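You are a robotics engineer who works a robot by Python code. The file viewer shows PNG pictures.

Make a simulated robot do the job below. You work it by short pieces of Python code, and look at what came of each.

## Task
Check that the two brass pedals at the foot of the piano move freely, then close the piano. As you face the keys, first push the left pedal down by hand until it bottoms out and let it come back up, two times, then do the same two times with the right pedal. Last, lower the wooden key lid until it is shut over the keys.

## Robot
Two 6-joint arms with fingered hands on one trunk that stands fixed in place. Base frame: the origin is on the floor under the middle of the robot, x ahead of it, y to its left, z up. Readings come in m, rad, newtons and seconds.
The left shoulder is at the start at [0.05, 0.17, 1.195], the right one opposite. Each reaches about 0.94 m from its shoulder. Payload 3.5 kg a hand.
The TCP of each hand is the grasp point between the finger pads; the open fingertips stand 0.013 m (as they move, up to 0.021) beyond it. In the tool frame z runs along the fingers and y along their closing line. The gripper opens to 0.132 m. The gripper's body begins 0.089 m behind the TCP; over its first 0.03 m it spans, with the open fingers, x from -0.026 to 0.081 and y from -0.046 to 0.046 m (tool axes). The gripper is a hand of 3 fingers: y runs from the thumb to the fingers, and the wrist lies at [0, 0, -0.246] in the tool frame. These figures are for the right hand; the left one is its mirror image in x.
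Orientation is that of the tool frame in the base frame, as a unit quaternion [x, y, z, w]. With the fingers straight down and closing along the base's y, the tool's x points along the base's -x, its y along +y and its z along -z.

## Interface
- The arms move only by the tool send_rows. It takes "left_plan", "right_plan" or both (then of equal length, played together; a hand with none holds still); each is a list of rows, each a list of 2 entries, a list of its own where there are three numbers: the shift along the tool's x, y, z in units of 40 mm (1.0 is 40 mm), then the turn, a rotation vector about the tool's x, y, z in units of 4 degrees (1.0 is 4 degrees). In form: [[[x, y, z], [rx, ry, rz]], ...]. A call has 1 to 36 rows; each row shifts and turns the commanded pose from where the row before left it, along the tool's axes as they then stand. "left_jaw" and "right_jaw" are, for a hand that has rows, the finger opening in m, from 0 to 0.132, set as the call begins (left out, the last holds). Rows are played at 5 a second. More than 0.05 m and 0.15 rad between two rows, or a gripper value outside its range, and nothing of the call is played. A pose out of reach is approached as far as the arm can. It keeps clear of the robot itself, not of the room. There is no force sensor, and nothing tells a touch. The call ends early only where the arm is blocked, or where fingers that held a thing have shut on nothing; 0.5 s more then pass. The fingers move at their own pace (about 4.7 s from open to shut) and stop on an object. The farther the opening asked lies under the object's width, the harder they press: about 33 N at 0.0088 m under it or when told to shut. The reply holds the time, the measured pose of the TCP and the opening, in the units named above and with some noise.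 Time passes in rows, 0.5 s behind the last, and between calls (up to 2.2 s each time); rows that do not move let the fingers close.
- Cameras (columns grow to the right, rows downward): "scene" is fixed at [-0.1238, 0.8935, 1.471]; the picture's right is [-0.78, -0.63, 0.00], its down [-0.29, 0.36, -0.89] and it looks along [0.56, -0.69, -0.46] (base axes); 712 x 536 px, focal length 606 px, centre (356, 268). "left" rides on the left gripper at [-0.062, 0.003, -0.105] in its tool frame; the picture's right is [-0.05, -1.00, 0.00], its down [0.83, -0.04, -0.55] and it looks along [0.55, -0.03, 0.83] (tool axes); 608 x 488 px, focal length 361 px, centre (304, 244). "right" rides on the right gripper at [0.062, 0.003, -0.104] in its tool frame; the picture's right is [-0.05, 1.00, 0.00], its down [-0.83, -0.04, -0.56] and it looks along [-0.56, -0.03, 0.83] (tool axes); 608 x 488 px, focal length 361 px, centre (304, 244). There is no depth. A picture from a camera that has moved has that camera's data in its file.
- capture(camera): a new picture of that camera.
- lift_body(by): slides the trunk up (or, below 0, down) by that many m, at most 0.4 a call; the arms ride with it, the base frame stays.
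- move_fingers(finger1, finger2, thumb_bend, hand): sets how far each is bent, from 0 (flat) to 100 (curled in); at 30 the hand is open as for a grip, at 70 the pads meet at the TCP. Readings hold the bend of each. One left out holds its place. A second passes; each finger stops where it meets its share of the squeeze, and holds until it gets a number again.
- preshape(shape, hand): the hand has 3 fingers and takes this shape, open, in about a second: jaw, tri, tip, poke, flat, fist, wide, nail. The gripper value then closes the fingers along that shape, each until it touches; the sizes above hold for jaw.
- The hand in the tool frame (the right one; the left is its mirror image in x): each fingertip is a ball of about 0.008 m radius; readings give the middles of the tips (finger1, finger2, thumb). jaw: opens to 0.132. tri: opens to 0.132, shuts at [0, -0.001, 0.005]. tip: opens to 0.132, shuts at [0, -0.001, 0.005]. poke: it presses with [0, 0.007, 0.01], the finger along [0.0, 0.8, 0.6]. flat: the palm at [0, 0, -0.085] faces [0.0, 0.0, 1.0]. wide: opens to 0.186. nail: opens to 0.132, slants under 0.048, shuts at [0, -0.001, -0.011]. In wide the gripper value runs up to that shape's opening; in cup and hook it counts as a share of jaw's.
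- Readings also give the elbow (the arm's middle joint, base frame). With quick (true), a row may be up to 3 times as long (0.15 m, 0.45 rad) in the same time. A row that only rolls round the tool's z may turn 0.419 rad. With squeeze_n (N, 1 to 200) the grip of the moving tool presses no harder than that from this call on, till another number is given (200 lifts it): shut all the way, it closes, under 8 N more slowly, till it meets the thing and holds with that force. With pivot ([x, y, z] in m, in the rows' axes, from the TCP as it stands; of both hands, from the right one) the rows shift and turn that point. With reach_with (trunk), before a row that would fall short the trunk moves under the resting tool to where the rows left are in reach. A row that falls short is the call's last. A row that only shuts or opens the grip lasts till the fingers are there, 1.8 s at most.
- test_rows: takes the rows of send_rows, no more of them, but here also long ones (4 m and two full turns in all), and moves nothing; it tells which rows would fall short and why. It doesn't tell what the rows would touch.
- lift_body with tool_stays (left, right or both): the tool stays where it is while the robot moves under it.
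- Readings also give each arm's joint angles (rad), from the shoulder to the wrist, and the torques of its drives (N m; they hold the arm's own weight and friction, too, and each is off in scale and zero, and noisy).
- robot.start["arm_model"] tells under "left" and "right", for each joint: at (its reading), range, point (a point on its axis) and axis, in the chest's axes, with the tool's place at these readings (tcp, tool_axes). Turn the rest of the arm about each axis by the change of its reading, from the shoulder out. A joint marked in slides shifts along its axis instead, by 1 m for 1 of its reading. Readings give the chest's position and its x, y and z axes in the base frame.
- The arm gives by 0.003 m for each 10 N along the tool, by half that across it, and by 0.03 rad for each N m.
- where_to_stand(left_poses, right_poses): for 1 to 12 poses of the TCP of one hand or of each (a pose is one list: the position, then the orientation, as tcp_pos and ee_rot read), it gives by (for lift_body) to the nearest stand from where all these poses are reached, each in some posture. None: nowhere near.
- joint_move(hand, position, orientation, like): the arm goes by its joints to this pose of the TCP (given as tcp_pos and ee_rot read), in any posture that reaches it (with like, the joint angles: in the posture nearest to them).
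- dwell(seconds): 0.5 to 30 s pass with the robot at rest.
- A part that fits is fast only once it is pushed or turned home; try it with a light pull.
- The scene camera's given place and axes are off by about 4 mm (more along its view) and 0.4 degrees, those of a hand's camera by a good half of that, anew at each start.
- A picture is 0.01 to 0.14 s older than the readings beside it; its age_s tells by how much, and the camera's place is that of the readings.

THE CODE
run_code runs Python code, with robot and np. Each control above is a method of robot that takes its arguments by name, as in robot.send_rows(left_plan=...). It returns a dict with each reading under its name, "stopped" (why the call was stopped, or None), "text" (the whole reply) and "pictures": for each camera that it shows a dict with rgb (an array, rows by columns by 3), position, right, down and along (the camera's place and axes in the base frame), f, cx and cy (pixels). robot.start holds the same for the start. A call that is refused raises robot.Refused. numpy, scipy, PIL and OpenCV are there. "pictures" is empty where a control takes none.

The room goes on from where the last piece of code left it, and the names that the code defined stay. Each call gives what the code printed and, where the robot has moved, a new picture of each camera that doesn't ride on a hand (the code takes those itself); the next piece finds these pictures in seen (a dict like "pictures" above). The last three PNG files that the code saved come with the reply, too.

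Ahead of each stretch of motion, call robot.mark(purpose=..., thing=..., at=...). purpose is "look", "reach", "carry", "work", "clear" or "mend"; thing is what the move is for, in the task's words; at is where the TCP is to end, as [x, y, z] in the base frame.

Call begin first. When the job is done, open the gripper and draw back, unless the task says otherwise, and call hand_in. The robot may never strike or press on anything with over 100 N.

Request:
begin()

```text
The code runs in /workdir/runs/start0.
t: 0.0
left_tcp_pos: [0.6524, 0.2079, 1.1925]
left_ee_rot: [0.0, 1.0, 0.0, 0.0]
left_width: 0.132
left_shape: jaw
left_bend: [30.0, 30.0, 30.0]
left_fingertips: [[-0.0116, 0.0734, 0.0051], [0.0118, 0.0744, 0.0053], [0.0001, -0.0753, 0.0045]]
left_joint angles: [0.065, 1.958, 0.0, 0.23, 0.0, -1.958, 1.506]
left_joint torques: [-1.28, 13.97, 2.4, 7.66, 0.23, 0.03, 0.19]
left_elbow: [0.5576, 0.2013, 1.4021]
right_tcp_pos: [0.5768, -0.3418, 1.1646]
right_ee_rot: [0.0, 1.0, 0.001, -0.001]
right_width: 0.1318
right_shape: jaw
right_bend: [30.0, 30.0, 30.0]
right_fingertips: [[0.0122, 0.0743, 0.0056], [-0.0118, 0.073, 0.0043], [0.0001, -0.0746, 0.0041]]
right_joint angles: [0.316, 1.946, 0.0, 0.175, 0.0, -1.946, -1.887]
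right_joint torques: [0.31, 17.88, -0.18, 10.79, 0.03, 0.02, 0.02]
right_elbow: [0.4865, -0.3113, 1.3747]
trunk travel left (down, up): [-0.68, 0.03]
chest position: [0.0013, -0.0006, 1.1941]
chest axes: [[1.0, 0.0, -0.0011], [0.0, 1.0, 0.0002], [0.0011, -0.0002, 1.0]]
at 0 s; pictures: scene
```

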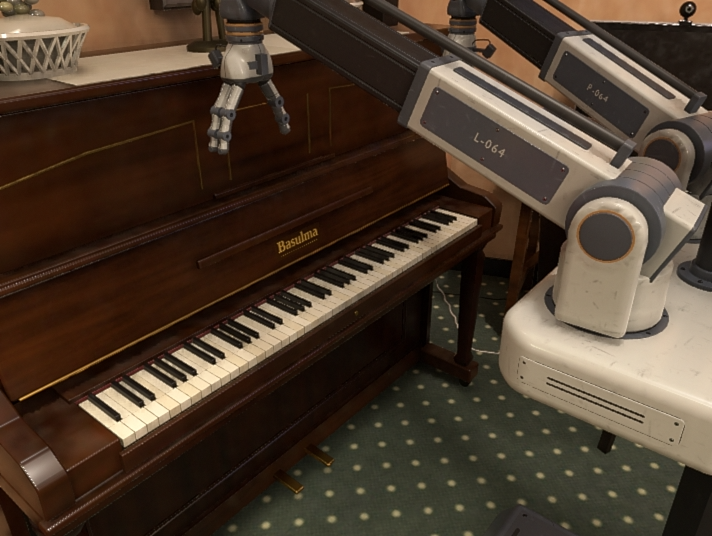

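```python
import json
from PIL import Image
print(robot.start.keys())
print(json.dumps(robot.start["arm_model"],default=lambda o: np.array(o).tolist()))
def save(p,name,s=1):
    im=Image.fromarray(p['rgb'])
    if s!=1: im=im.resize((int(im.width*s),int(im.height*s)),Image.LANCZOS)
    im.save(name)
P0={}
for c in ['scene','left','right']:
    r=robot.capture(camera=c)
    p=r['pictures'][c]; P0[c]=p
    print(c,{k:v for k,v in p.items() if k!='rgb'})
    save(p,c+'0.png',2)
```

```text
dict_keys(['stopped', 'text', 't', 'left_tcp_pos', 'left_ee_rot', 'left_width', 'left_shape', 'left_bend', 'left_fingertips', 'left_joint angles', 'left_joint torques', 'left_elbow', 'right_tcp_pos', 'right_ee_rot', 'right_width', 'right_shape', 'right_bend', 'right_fingertips', 'right_joint angles', 'right_joint torques', 'right_elbow', 'trunk travel left (down, up)', 'chest position', 'chest axes', 'pictures', 'arm_model'])
{"left": {"at": [0.06423, 1.95791, 0.0, 0.23073, 0.0, -1.95791, 1.50639], "range": [[-1.8675, 1.8675], [0.66323, 2.40855], [0.0, 0.0], [0.0, 0.27925], [-2.86234, 2.86234], [-2.00713, 2.00713], [-3.00197, 3.00197]], "point": [[0.0489, 0.1702, -0.1292], [0.0487, 0.1702, 0.0008], [0.3258, 0.1881, 0.1143], [0.5574, 0.203, 0.2093], [0.5574, 0.203, 0.2093], [0.6498, 0.209, 0.2471], [0.6498, 0.2089, 0.1821]], "axis": [[-0.0011, 0.0002, 1.0], [0.0643, -0.9979, 0.0002], [0.0, 0.0, 0.0], [0.9237, 0.0596, 0.3786], [-0.9237, -0.0596, -0.3786], [0.0643, -0.9979, 0.0002], [-0.0011, 0.0001, 1.0]], "slides": [false, false, false, true, false, false, false], "tcp": [0.65, 0.2089, 0.0008], "tool_axes": [[-1.0, 0.0, -0.0011], [0.0, 1.0, -0.0001], [0.0011, -0.0001, -1.0]]}, "right": {"at": [0.31573, 1.94639, 0.0, 0.17453, 0.0, -1.94622, -1.88635], "range": [[-1.8675, 1.8675], [0.66323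, 2.40855], [0.0, 0.0], [0.0, 0.27925], [-2.86234, 2.86234], [-2.00713, 2.00713], [-3.00197, 3.00197]], "point": [[0.0489, -0.1698, -0.1292], [0.0487, -0.1698, 0.0008], [0.3139, -0.2564, 0.1112], [0.4858, -0.3126, 0.1827], [0.4858, -0.3126, 0.1827], [0.5742, -0.3415, 0.2195], [0.5743, -0.3415, 0.1545]], "axis": [[0.0011, -0.0002, -1.0], [-0.3105, -0.9506, -0.0002], [0.0, 0.0, 0.0], [0.8839, -0.2888, 0.3677], [0.8839, -0.2888, 0.3677], [-0.3105, -0.9506, -0.0002], [0.0012, -0.0002, -1.0]], "slides": [false, false, false, true, false, false, false], "tcp": [0.5745, -0.3415, -0.0269], "tool_axes": [[-1.0, 0.0002, -0.0012], [0.0002, 1.0, -0.0002], [0.0012, -0.0002, -1.0]]}}
scene {'position': array([-0.1238,  0.8935,  1.471 ]), 'right': array([-0.7773, -0.6291,  0.    ]), 'down': array([-0.2877,  0.3554, -0.8893]), 'along': array([ 0.5595, -0.6913, -0.4572]), 'f': 605.8, 'cx': 356.0, 'cy': 268.0, 'age_s': 0.078}
left {'position': array([0.7151, 0.2114, 1.2965]), 'right': array([ 0.0514, -0.9987, -0.001 ]), 'down': array([-0.8306, -0.0433,  0.5552]), 'along': array([-0.5545, -0.0277, -0.8318]), 'f': 360.6, 'cx': 304.0, 'cy': 244.0, 'age_s': 0.07}
right {'position': array([ 0.5151, -0.3375,  1.2686]), 'right': array([5.160e-02, 9.986e-01, 1.000e-04]), 'down': array([ 0.8318, -0.0431,  0.5533]), 'along': array([ 0.5526, -0.0285, -0.833 ]), 'f': 360.6, 'cx': 304.0, 'cy': 244.0, 'age_s': 0.069}
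at 0 s; pictures: scene0.png, left0.png, right0.png
```

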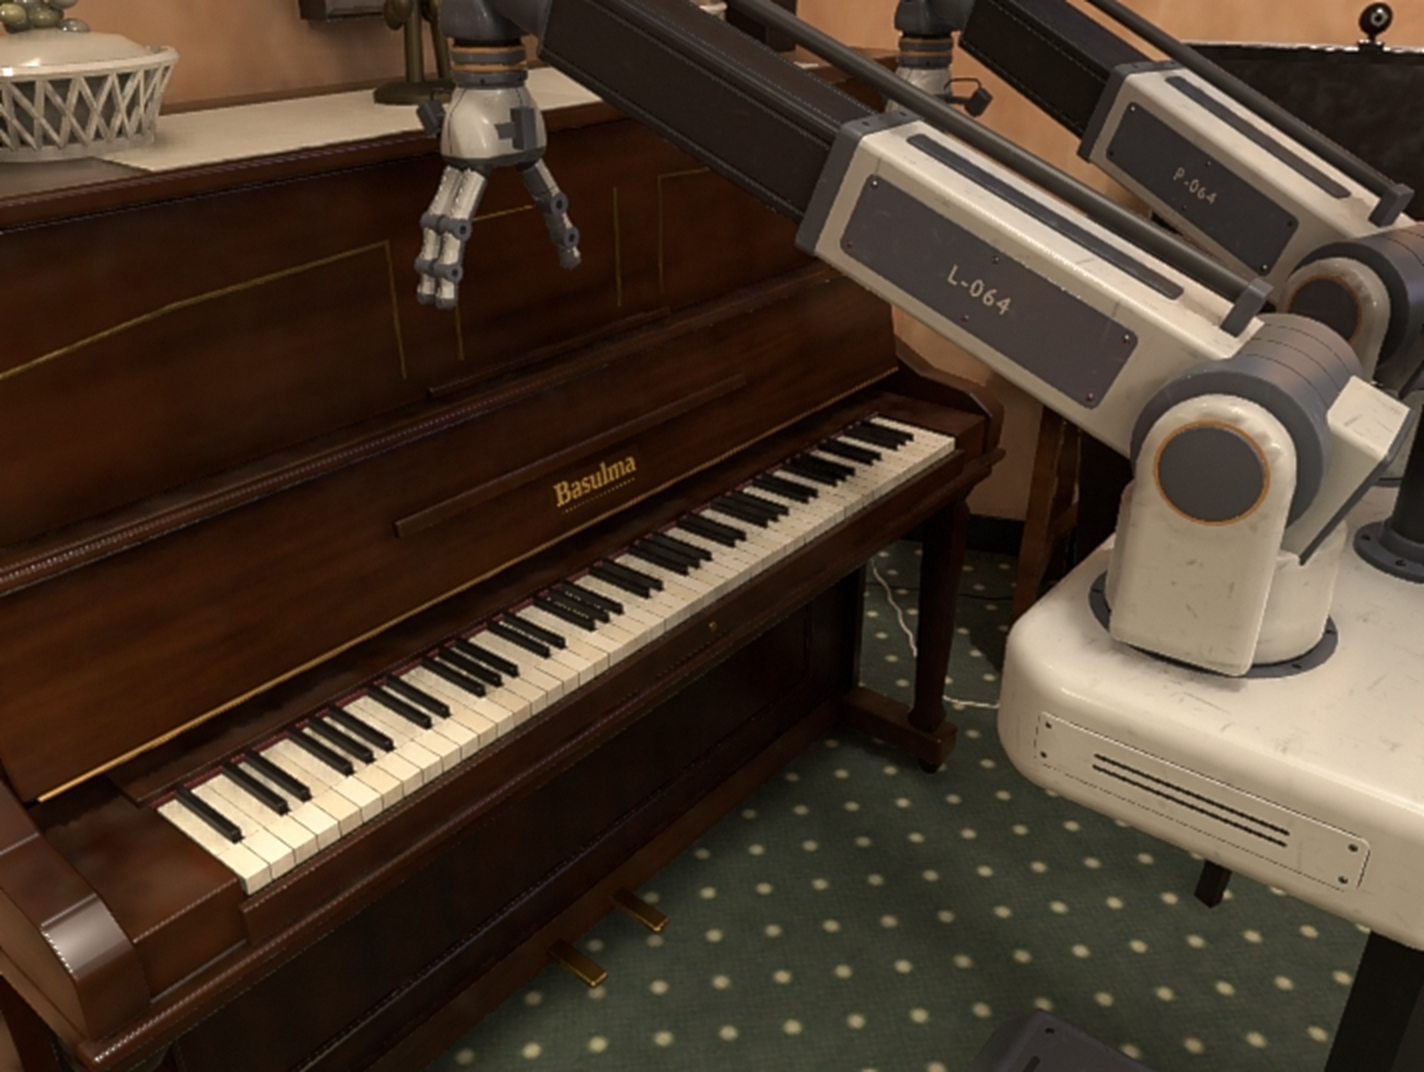

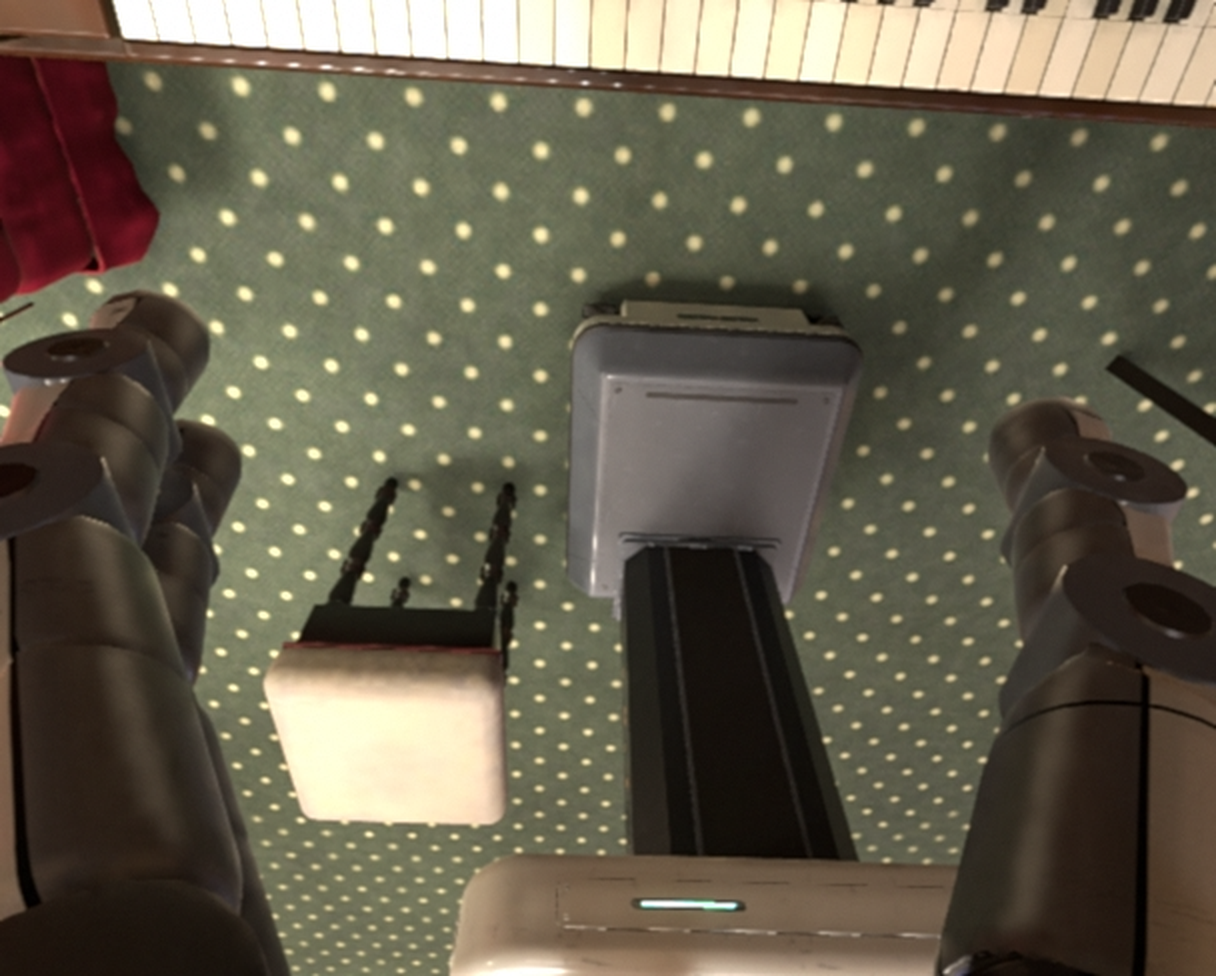

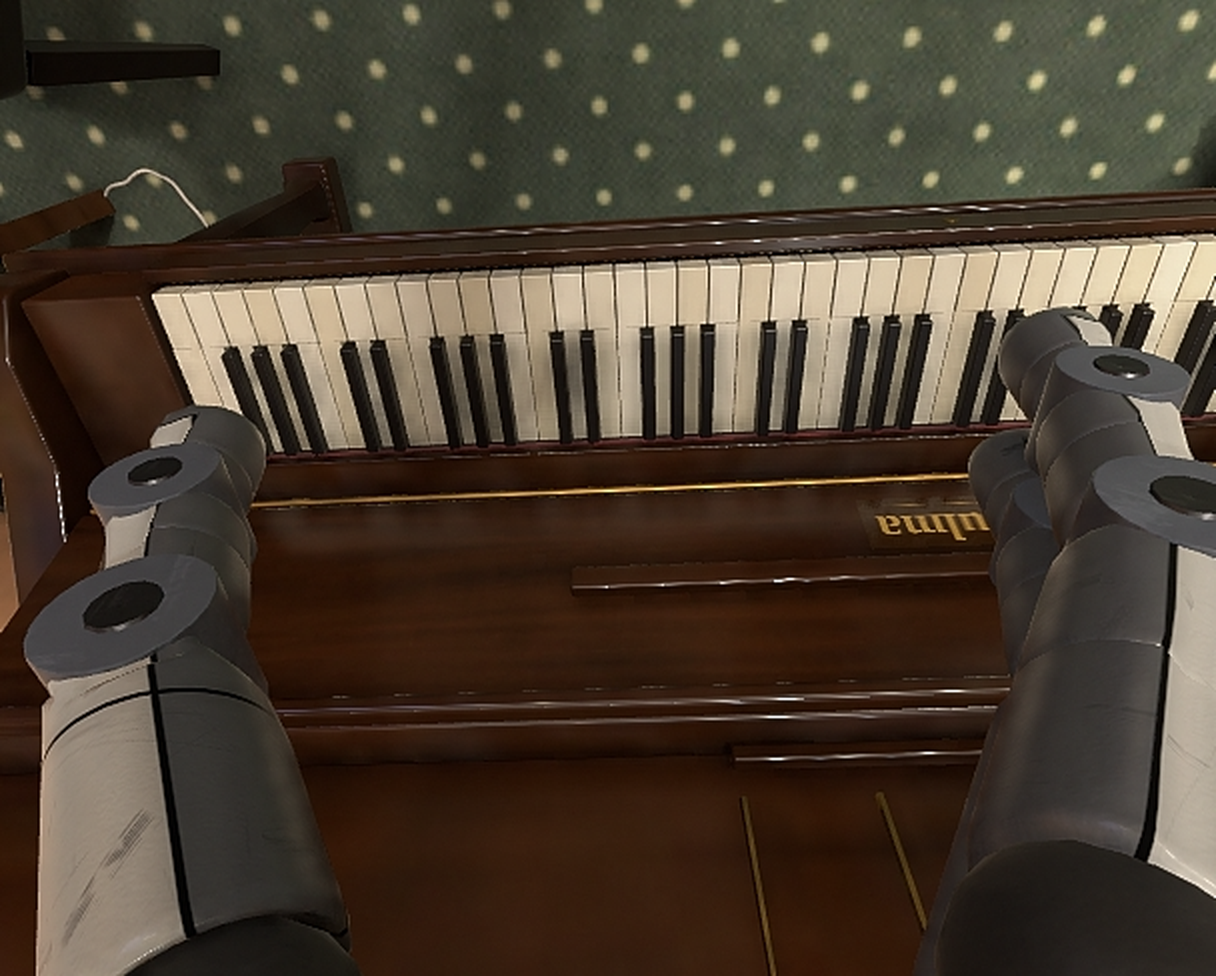

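```python
import cv2
from scipy.spatial.transform import Rotation as R
def ray(p,u,v):
    d=np.array(p['along'])+np.array(p['right'])*(u-p['cx'])/p['f']+np.array(p['down'])*(v-p['cy'])/p['f']
    return np.array(p['position']),d/np.linalg.norm(d)
def proj(p,X):
    d=np.array(X,float)-np.array(p['position'])
    z=d@np.array(p['along'])
    return np.array([p['cx']+p['f']*(d@np.array(p['right']))/z,p['cy']+p['f']*(d@np.array(p['down']))/z]).T
def tri(*obs):
    A=np.zeros((3,3));b=np.zeros(3);rs=[]
    for p,u,v in obs:
        o,d=ray(p,u,v);M=np.eye(3)-np.outer(d,d);A+=M;b+=M@o;rs.append((o,M))
    X=np.linalg.solve(A,b)
    return X,[np.linalg.norm(M@(X-o)) for o,M in rs]
def onplane(p,u,v,ax,val):
    o,d=ray(p,u,v);return o+d*(val-o[ax])/d[ax]
from PIL import ImageDraw
def crop(p,box,name,s=6,g=0.6,pts=None,grid=10):
    a=(255*(p['rgb']/255.)**g).astype(np.uint8)
    im=Image.fromarray(a).crop(box); im=im.resize((int(im.width*s),int(im.height*s)),Image.BICUBIC)
    d=ImageDraw.Draw(im)
    if grid:
        for u in range((box[0]//grid+1)*grid,box[2],grid):
            x=(u-box[0])*s; d.line([(x,0),(x,8)],fill=(0,255,255)); 
            if (u//grid)%2==0: d.text((x+2,8),str(u),fill=(0,255,255))
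        for v in range((box[1]//grid+1)*grid,box[3],grid):
            y=(v-box[1])*s; d.line([(0,y),(8,y)],fill=(0,255,255)); 
            if (v//grid)%2==0: d.text((10,y-4),str(v),fill=(0,255,255))
    if pts is not None:
        for q in pts:
            x=(q[0]-box[0])*s;y=(q[1]-box[1])*s
            d.ellipse([x-2,y-2,x+2,y+2],fill=(0,255,0))
    im.save(name)
S=P0['scene']
crop(S,(0,230,200,536),'a.png',4.5,0.5)
crop(S,(360,100,540,280),'b.png',7,0.5)
crop(S,(240,410,370,520),'c.png',9,0.6)
```

```text
at 0 s; pictures: a.png, b.png, c.png
```

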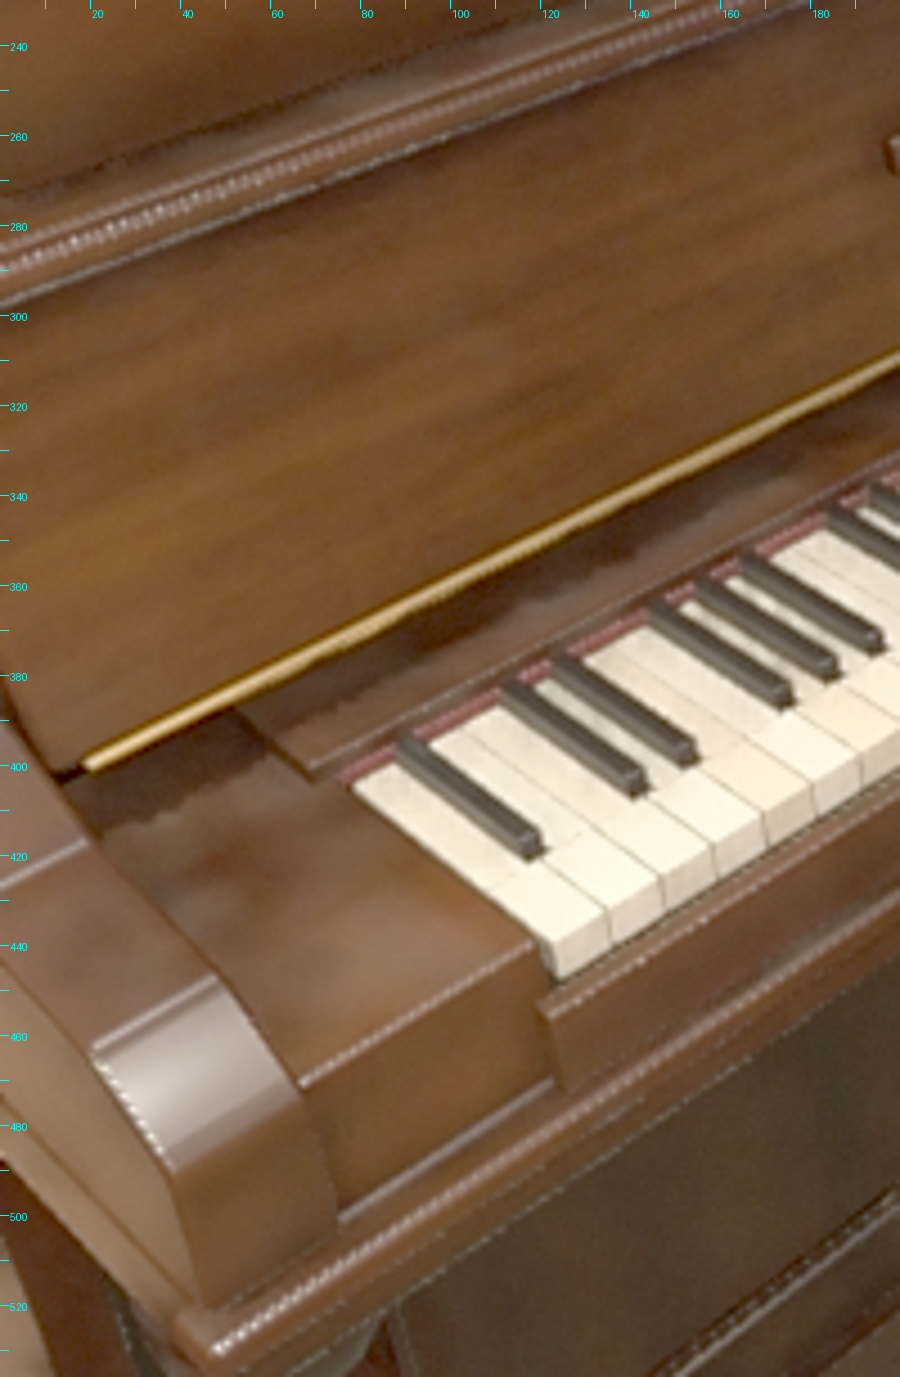

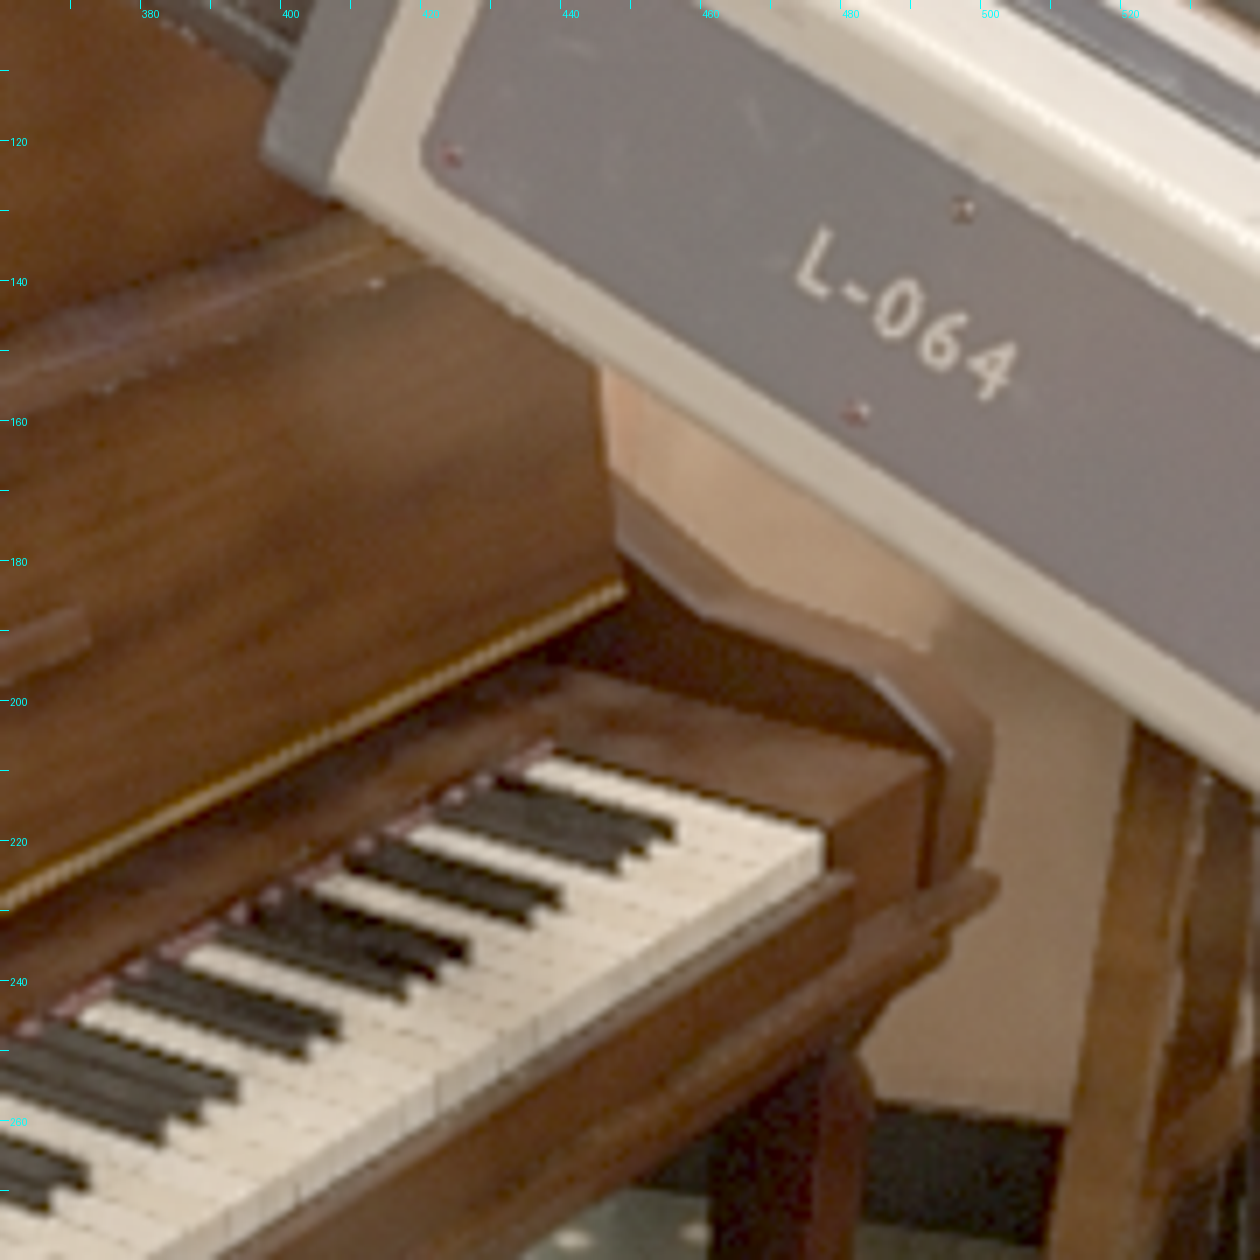

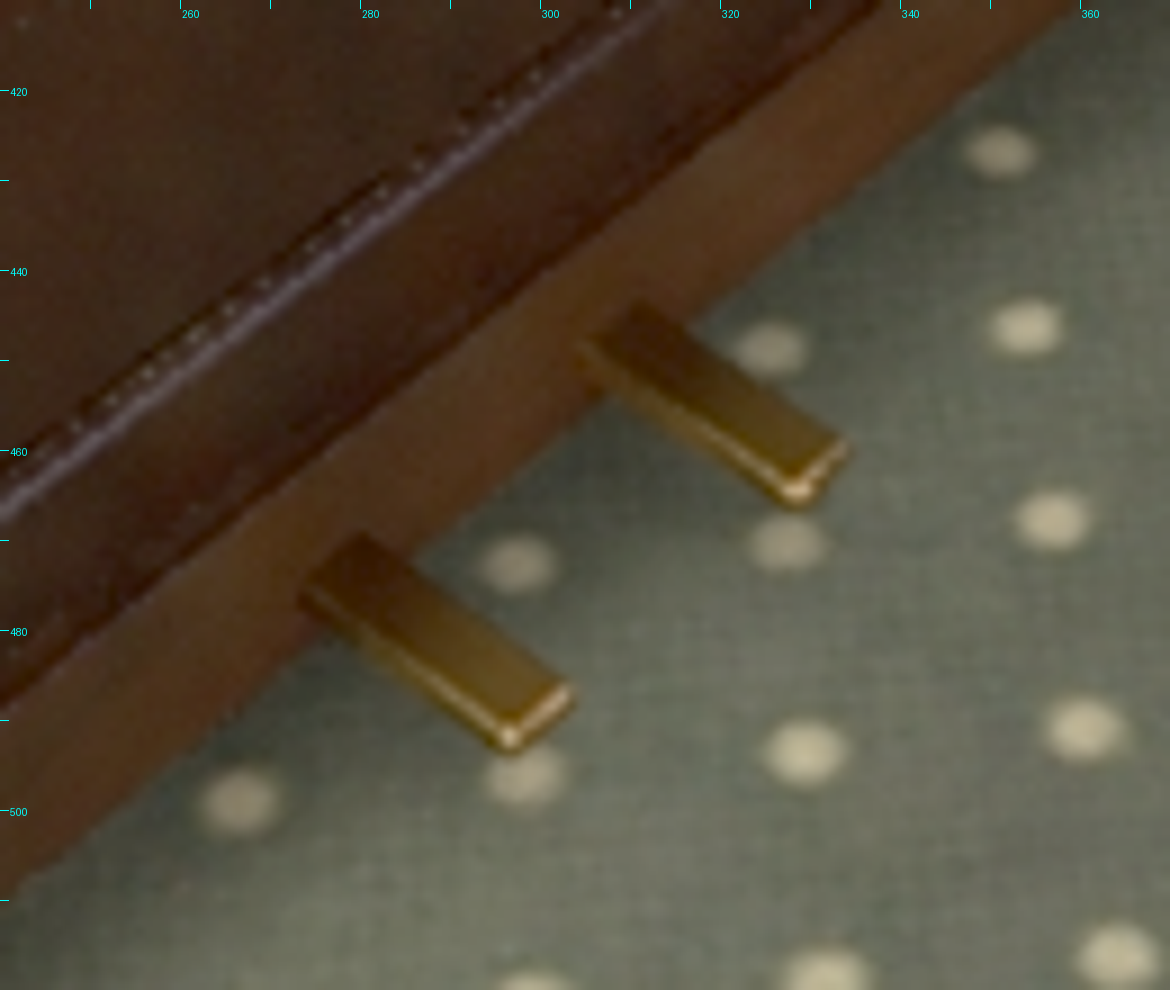

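```python
Rr=P0['right'];L=P0['left']
crop(Rr,(0,100,200,420),'a.png',4.5,0.5)
crop(Rr,(260,200,520,460),'b.png',5,0.5)
crop(S,(170,120,400,290),'c.png',6,0.5)
print(tri((S,477.4,218.5),(Rr,76,145.5)))
print(tri((S,123,440),(L,61,19)))
```

```text
(array([ 0.66664545, -0.67271348,  0.75947726]), [np.float64(0.00011508986986343409), np.float64(0.00011508986986350532)])
(array([0.68143581, 0.53210296, 0.73511619]), [np.float64(0.0002047459144530431), np.float64(0.00020474591445285067)])
at 0 s; pictures: a.png, b.png, c.png
```

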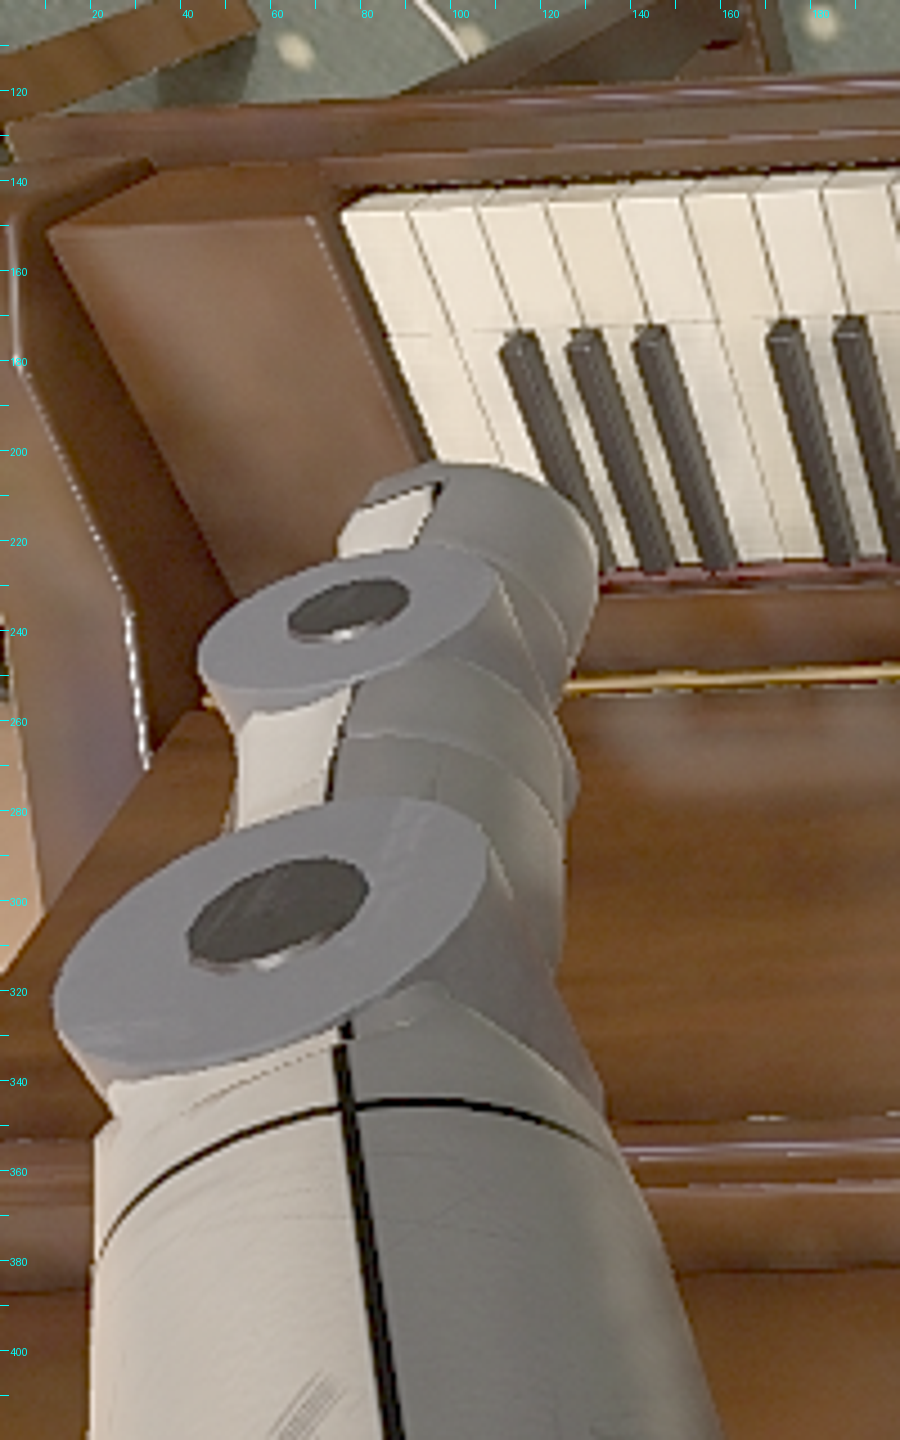

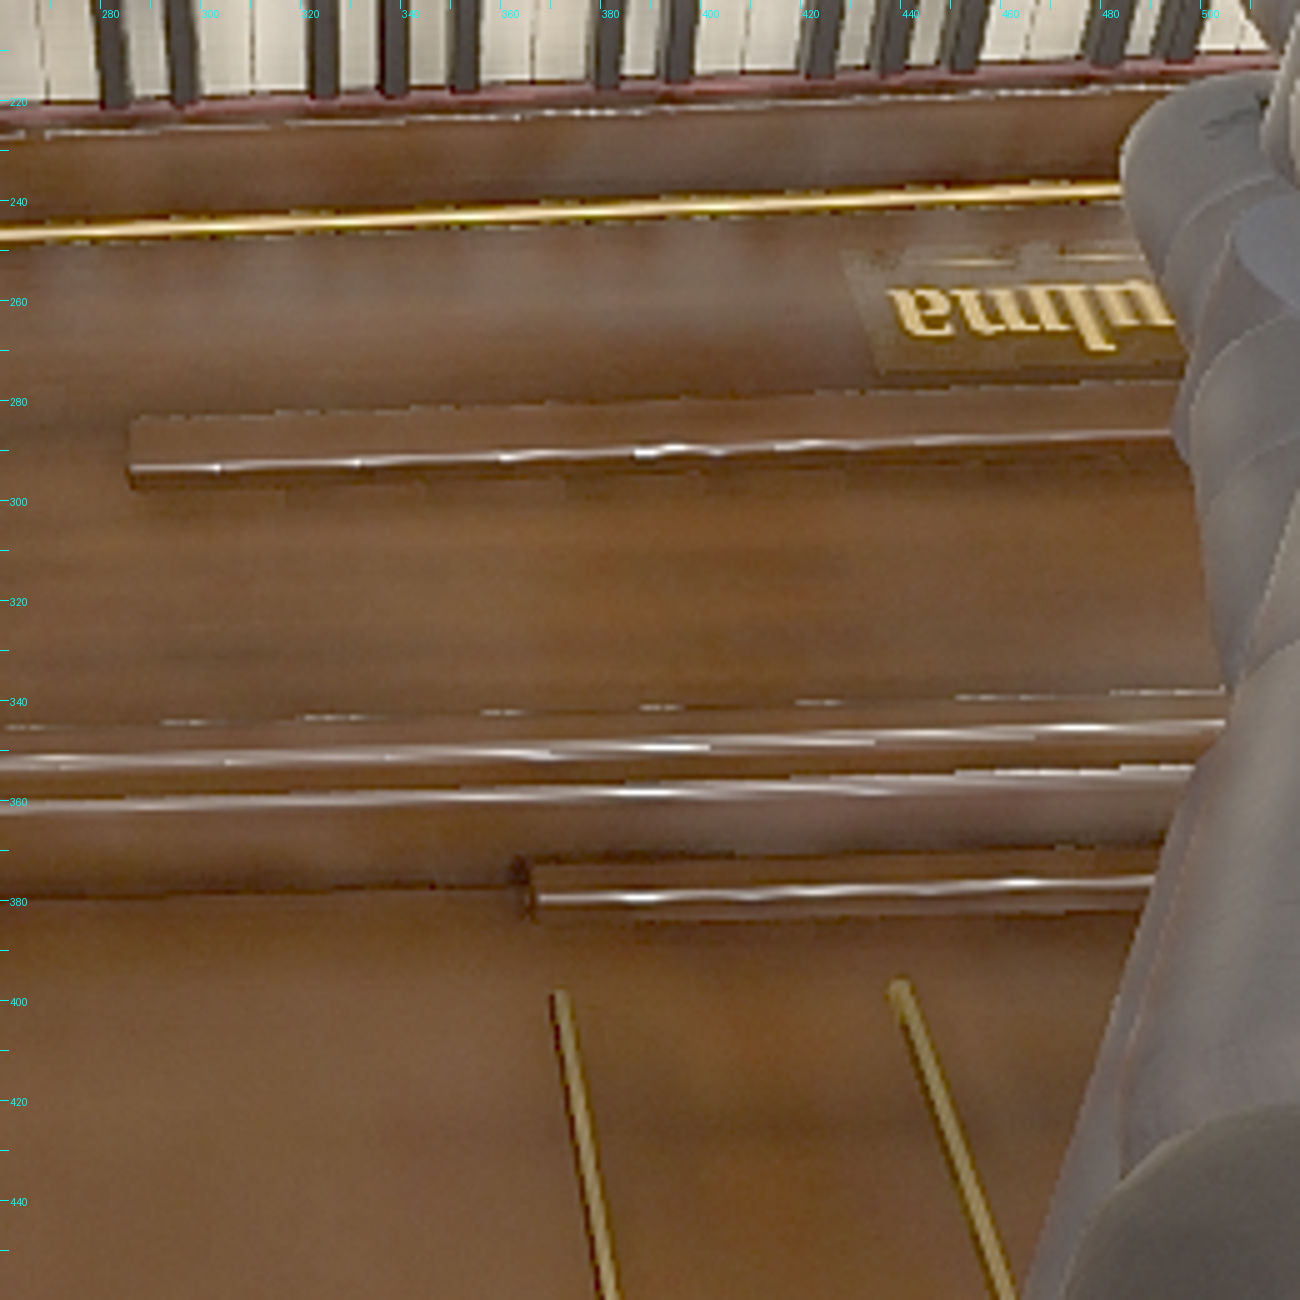

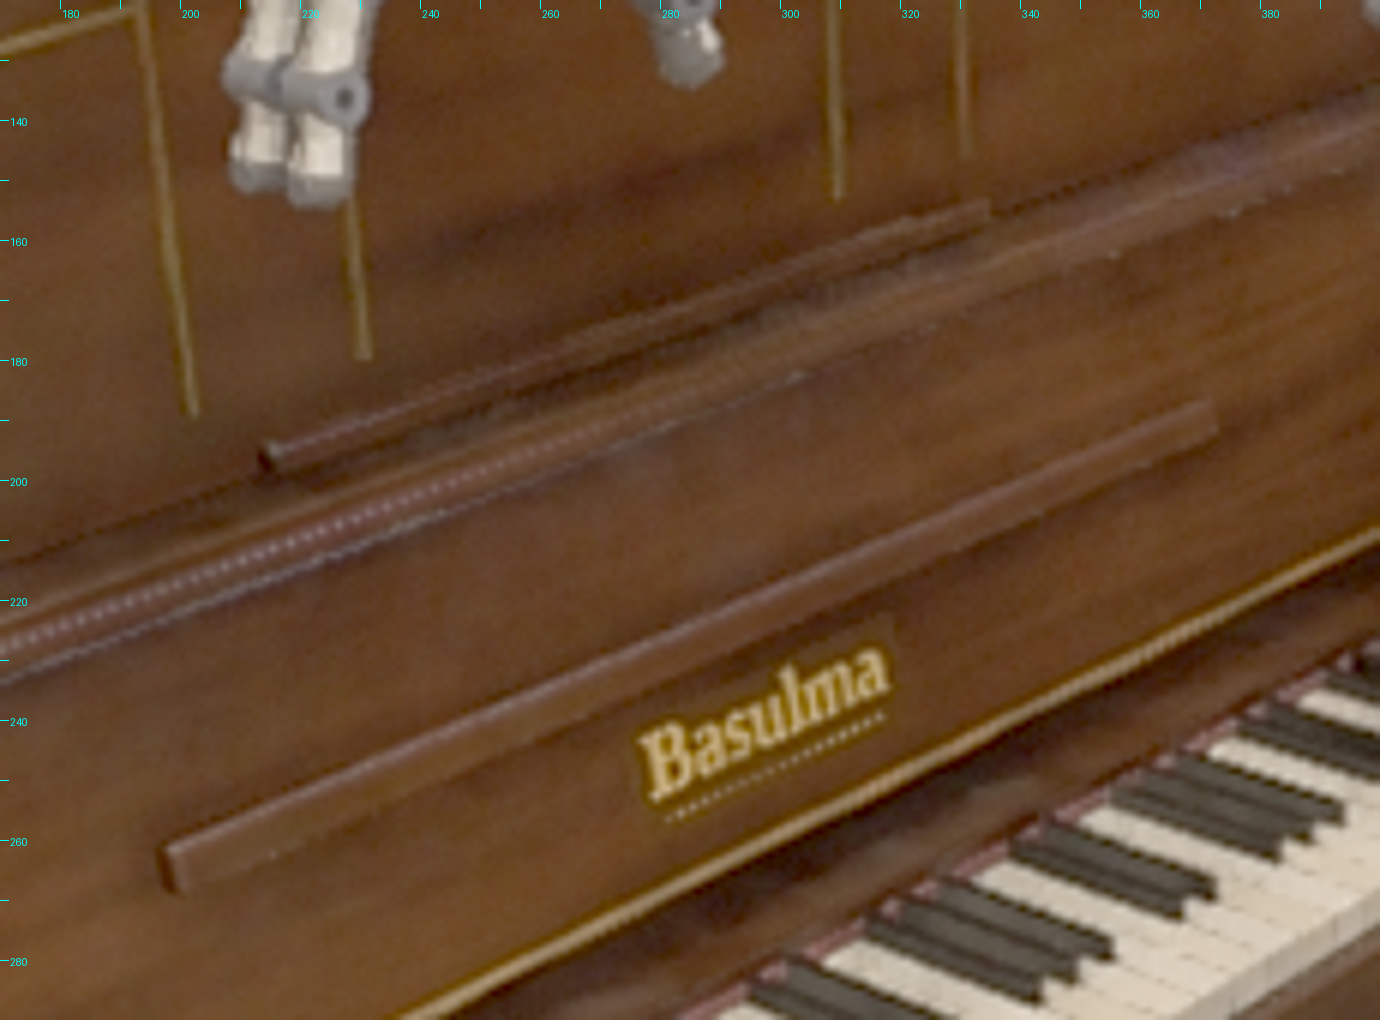

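```python
from scipy import ndimage as ndi
def dots(p,smin=4,smax=160):
    a=p['rgb'].astype(float); g=a.mean(2)
    bg=np.stack([ndi.median_filter(a[...,i],size=21) for i in range(3)],2)
    green=(bg[...,1]>bg[...,0]*1.03)&(bg[...,1]>bg[...,2]*1.1)
    gs=ndi.gaussian_filter(g,0.7); b=bg.mean(2)
    m=(gs>b*1.45)&green
    lab,n=ndi.label(m);out=[]
    for i in range(1,n+1):
        mm=lab==i; s=mm.sum()
        if s<smin or s>smax: continue
        ring=ndi.binary_dilation(mm,iterations=5)&~ndi.binary_dilation(mm,iterations=3)
        rr=a[ring]
        if rr.mean(1).std()>0.13*rr.mean(): continue
        m2=ndi.binary_dilation(mm,iterations=2)
        ys,xs=np.nonzero(m2)
        if xs.min()==0 or ys.min()==0 or xs.max()==g.shape[1]-1 or ys.max()==g.shape[0]-1: continue
        w=np.clip(g[m2]-rr.mean()*1.1,0,None)
        out.append([(xs*w).sum()/w.sum()+.5,(ys*w).sum()/w.sum()+.5])
    return np.array(out)
D={c:dots(P0[c]) for c in P0}
F={c:np.array([onplane(P0[c],u,v,2,0) for u,v in D[c]]) for c in D}
im=Image.new('RGB',(1200,1200),'white');d=ImageDraw.Draw(im)
for c,col in zip(['scene','left','right'],['red','green','blue']):
    print(c,len(D[c]))
    for X in F[c]:
        u=600-X[1]*450;v=700-X[0]*450
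        d.ellipse([u-2,v-2,u+2,v+2],fill=col)
im.save('a.png')
crop(S,(0,0,712,536),'b.png',2,0.7,pts=D['scene'],grid=0)
crop(L,(0,0,200,80),'c.png',6,0.9)
```

```text
scene 17
left 53
right 45
at 0 s; pictures: a.png, b.png, c.png
```

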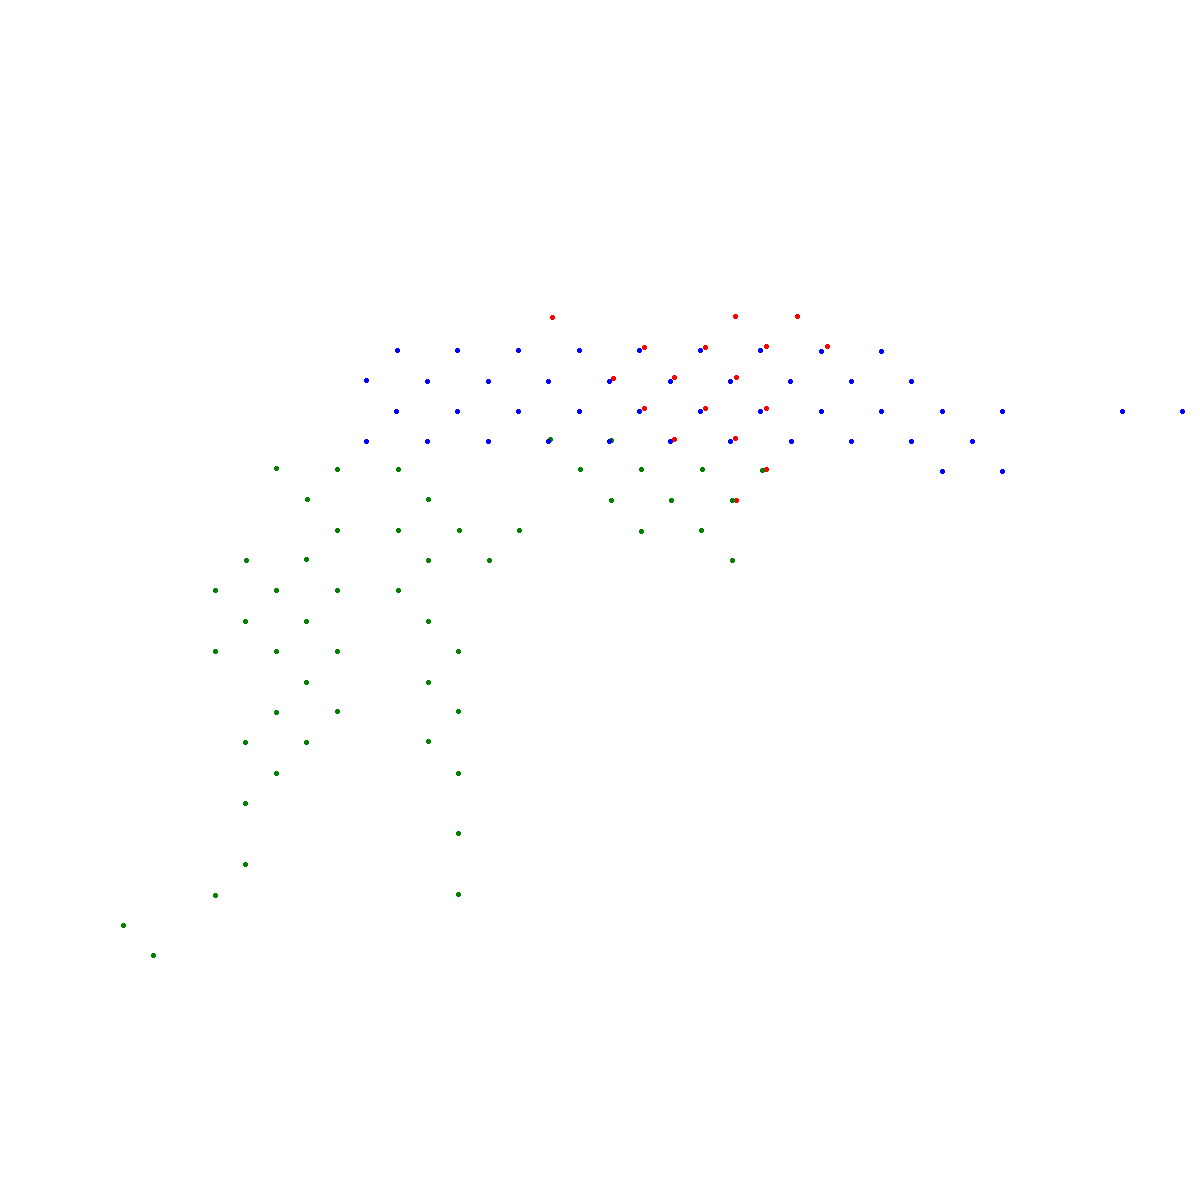

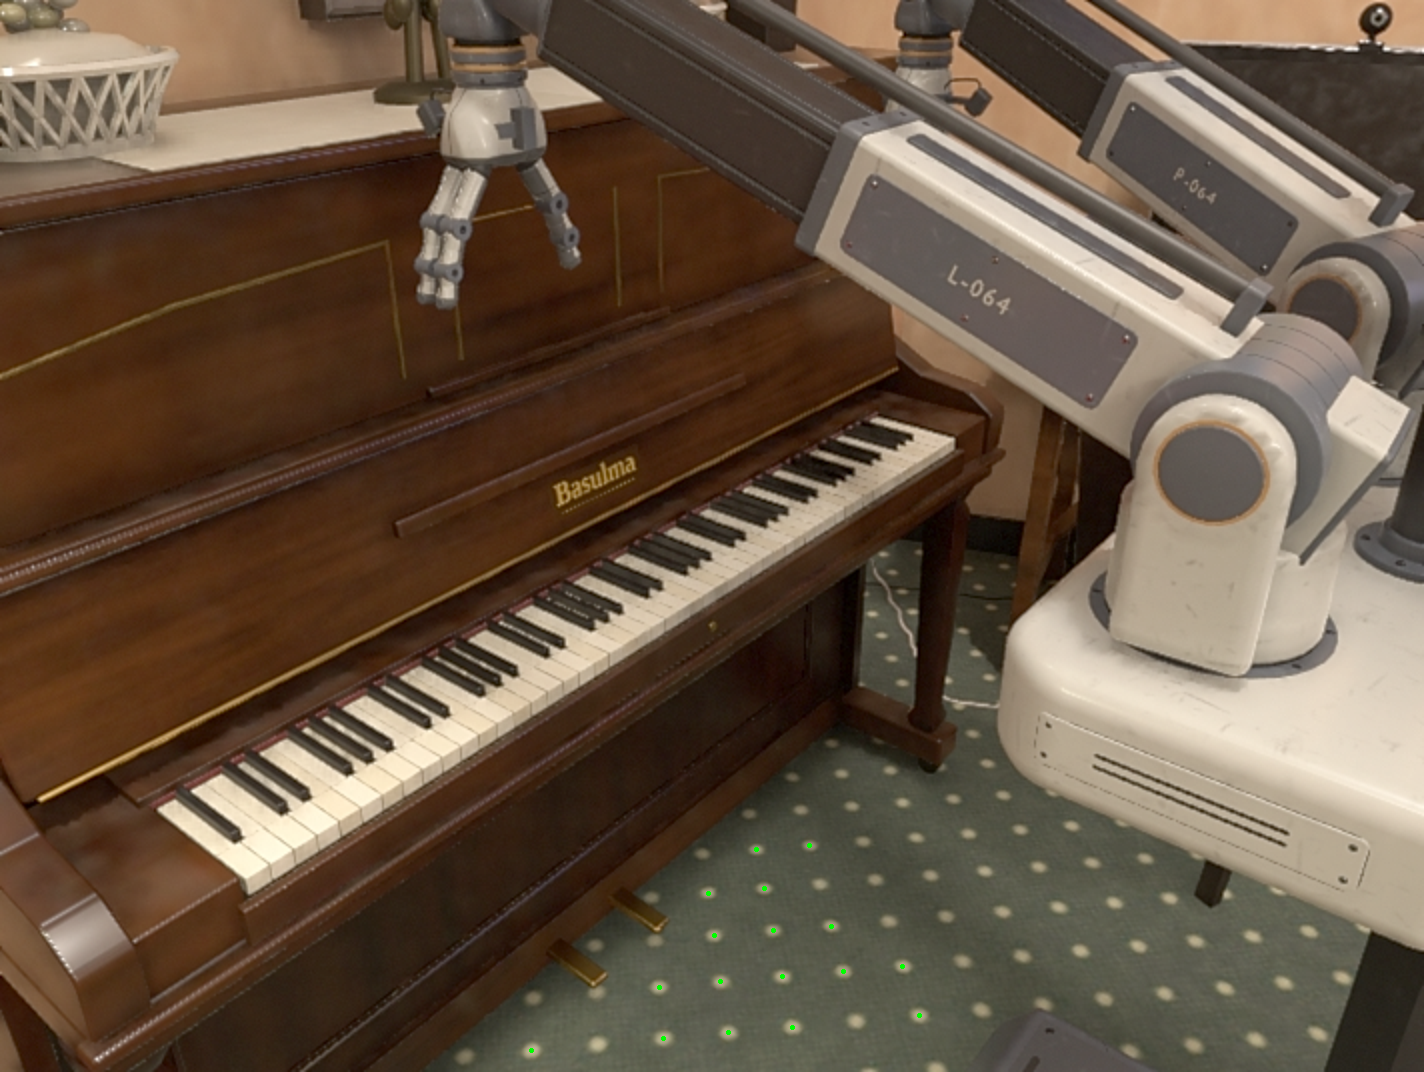

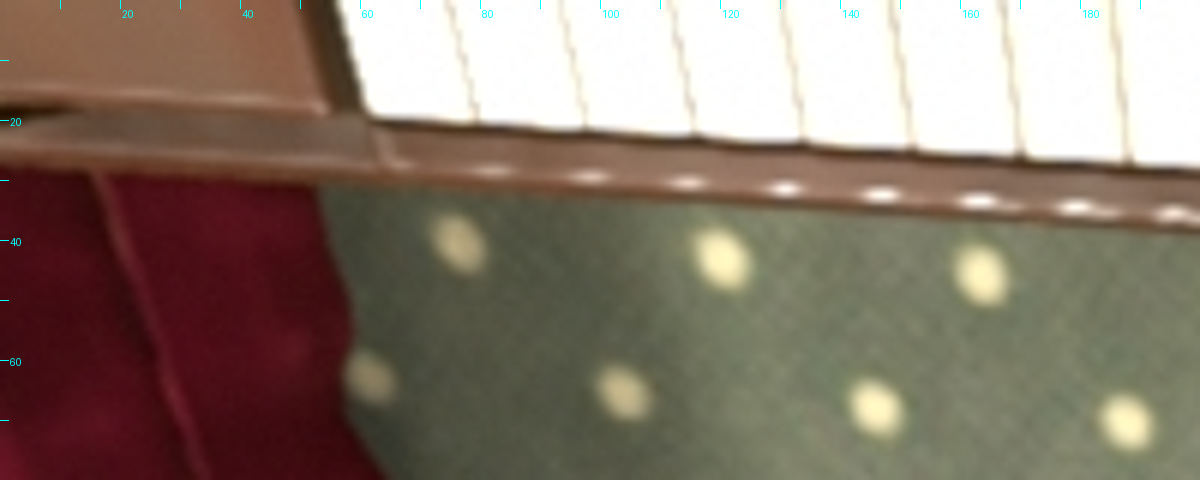

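```python
from scipy.optimize import least_squares
np.set_printoptions(precision=4,suppress=True,linewidth=160)
# lattice: x=x0+i*h, y=y0+j*h, i+j even
h=0.0673; X0=F['right'][np.argmin(np.linalg.norm(F['right'][:,:2]-[0.574,-0.02],axis=1))]
print(X0)
def lat(q,i,j):
    x0,y0,h,th=q; c,s=np.cos(th),np.sin(th)
    return np.stack([x0+h*(c*i-s*j),y0+h*(s*i+c*j),0*np.asarray(i,float)],-1)
q0=[X0[0],X0[1],h,0]
def seeded(p,q,tol=5):
    a=p['rgb'].astype(float);g=ndi.gaussian_filter(a.mean(2),0.6);H,W=g.shape;out=[]
    for i in range(-12,8):
        for j in range(-22,16):
            if (i+j)%2: continue
            X=lat(q,i,j);dist=(X-p['position'])@p['along']
            if dist<0.1: continue
            u,v=proj(p,X); r=0.0115*p['f']/dist*1.35+2
            ok=True
            for it in range(3):
                if not(r+3<u<W-r-3 and r+3<v<H-r-3): ok=False;break
                ys,xs=np.mgrid[int(v-r-3):int(v+r+3),int(u-r-3):int(u+r+3)]
                dd=np.hypot(xs+.5-u,ys+.5-v);gg=g[ys,xs]
                ring=(dd>r)&(dd<r+2);b=np.median(gg[ring]);mx=gg[dd<r].max()
                if mx<b*1.5: ok=False;break
                w=np.clip(gg-(b+0.3*(mx-b)),0,0.5*(mx-b))*(dd<r)
                u=((xs+.5)*w).sum()/w.sum();v=((ys+.5)*w).sum()/w.sum()
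            if not ok: continue
            col=a[ys,xs][ring].mean(0)
            if gg[ring].std()>0.13*b or col[1]<col[0]*0.98 or col[1]<col[2]*1.15: continue
            if np.linalg.norm(proj(p,X)-[u,v])>tol: continue
            out.append([i,j,u,v])
    return np.array(out)
DD={c:seeded(P0[c],q0) for c in P0}
print({c:len(DD[c]) for c in DD})
def adj(p,x):
    A=np.array([p['right'],p['down'],p['along']]).T
    A=R.from_matrix(A).as_matrix()
    B=A@R.from_rotvec(x[3:6]).as_matrix()
    o=dict(p);o['position']=np.array(p['position'])+A@x[:3];o['right'],o['down'],o['along']=B.T
    return o
st=robot.start
tipsW=np.array(st['left_tcp_pos'])+R.from_quat(st['left_ee_rot']).apply(st['left_fingertips'])
print(proj(S,tipsW))
crop(S,(195,100,305,165),'a.png',10,0.7,pts=proj(S,tipsW))
```

```text
[ 0.5738 -0.0214  0.    ]
{'scene': 59, 'left': 120, 'right': 47}
[[217.4693 150.9306]
 [226.3889 153.7863]
 [286.737  133.4351]]
at 0 s; pictures: a.png
```

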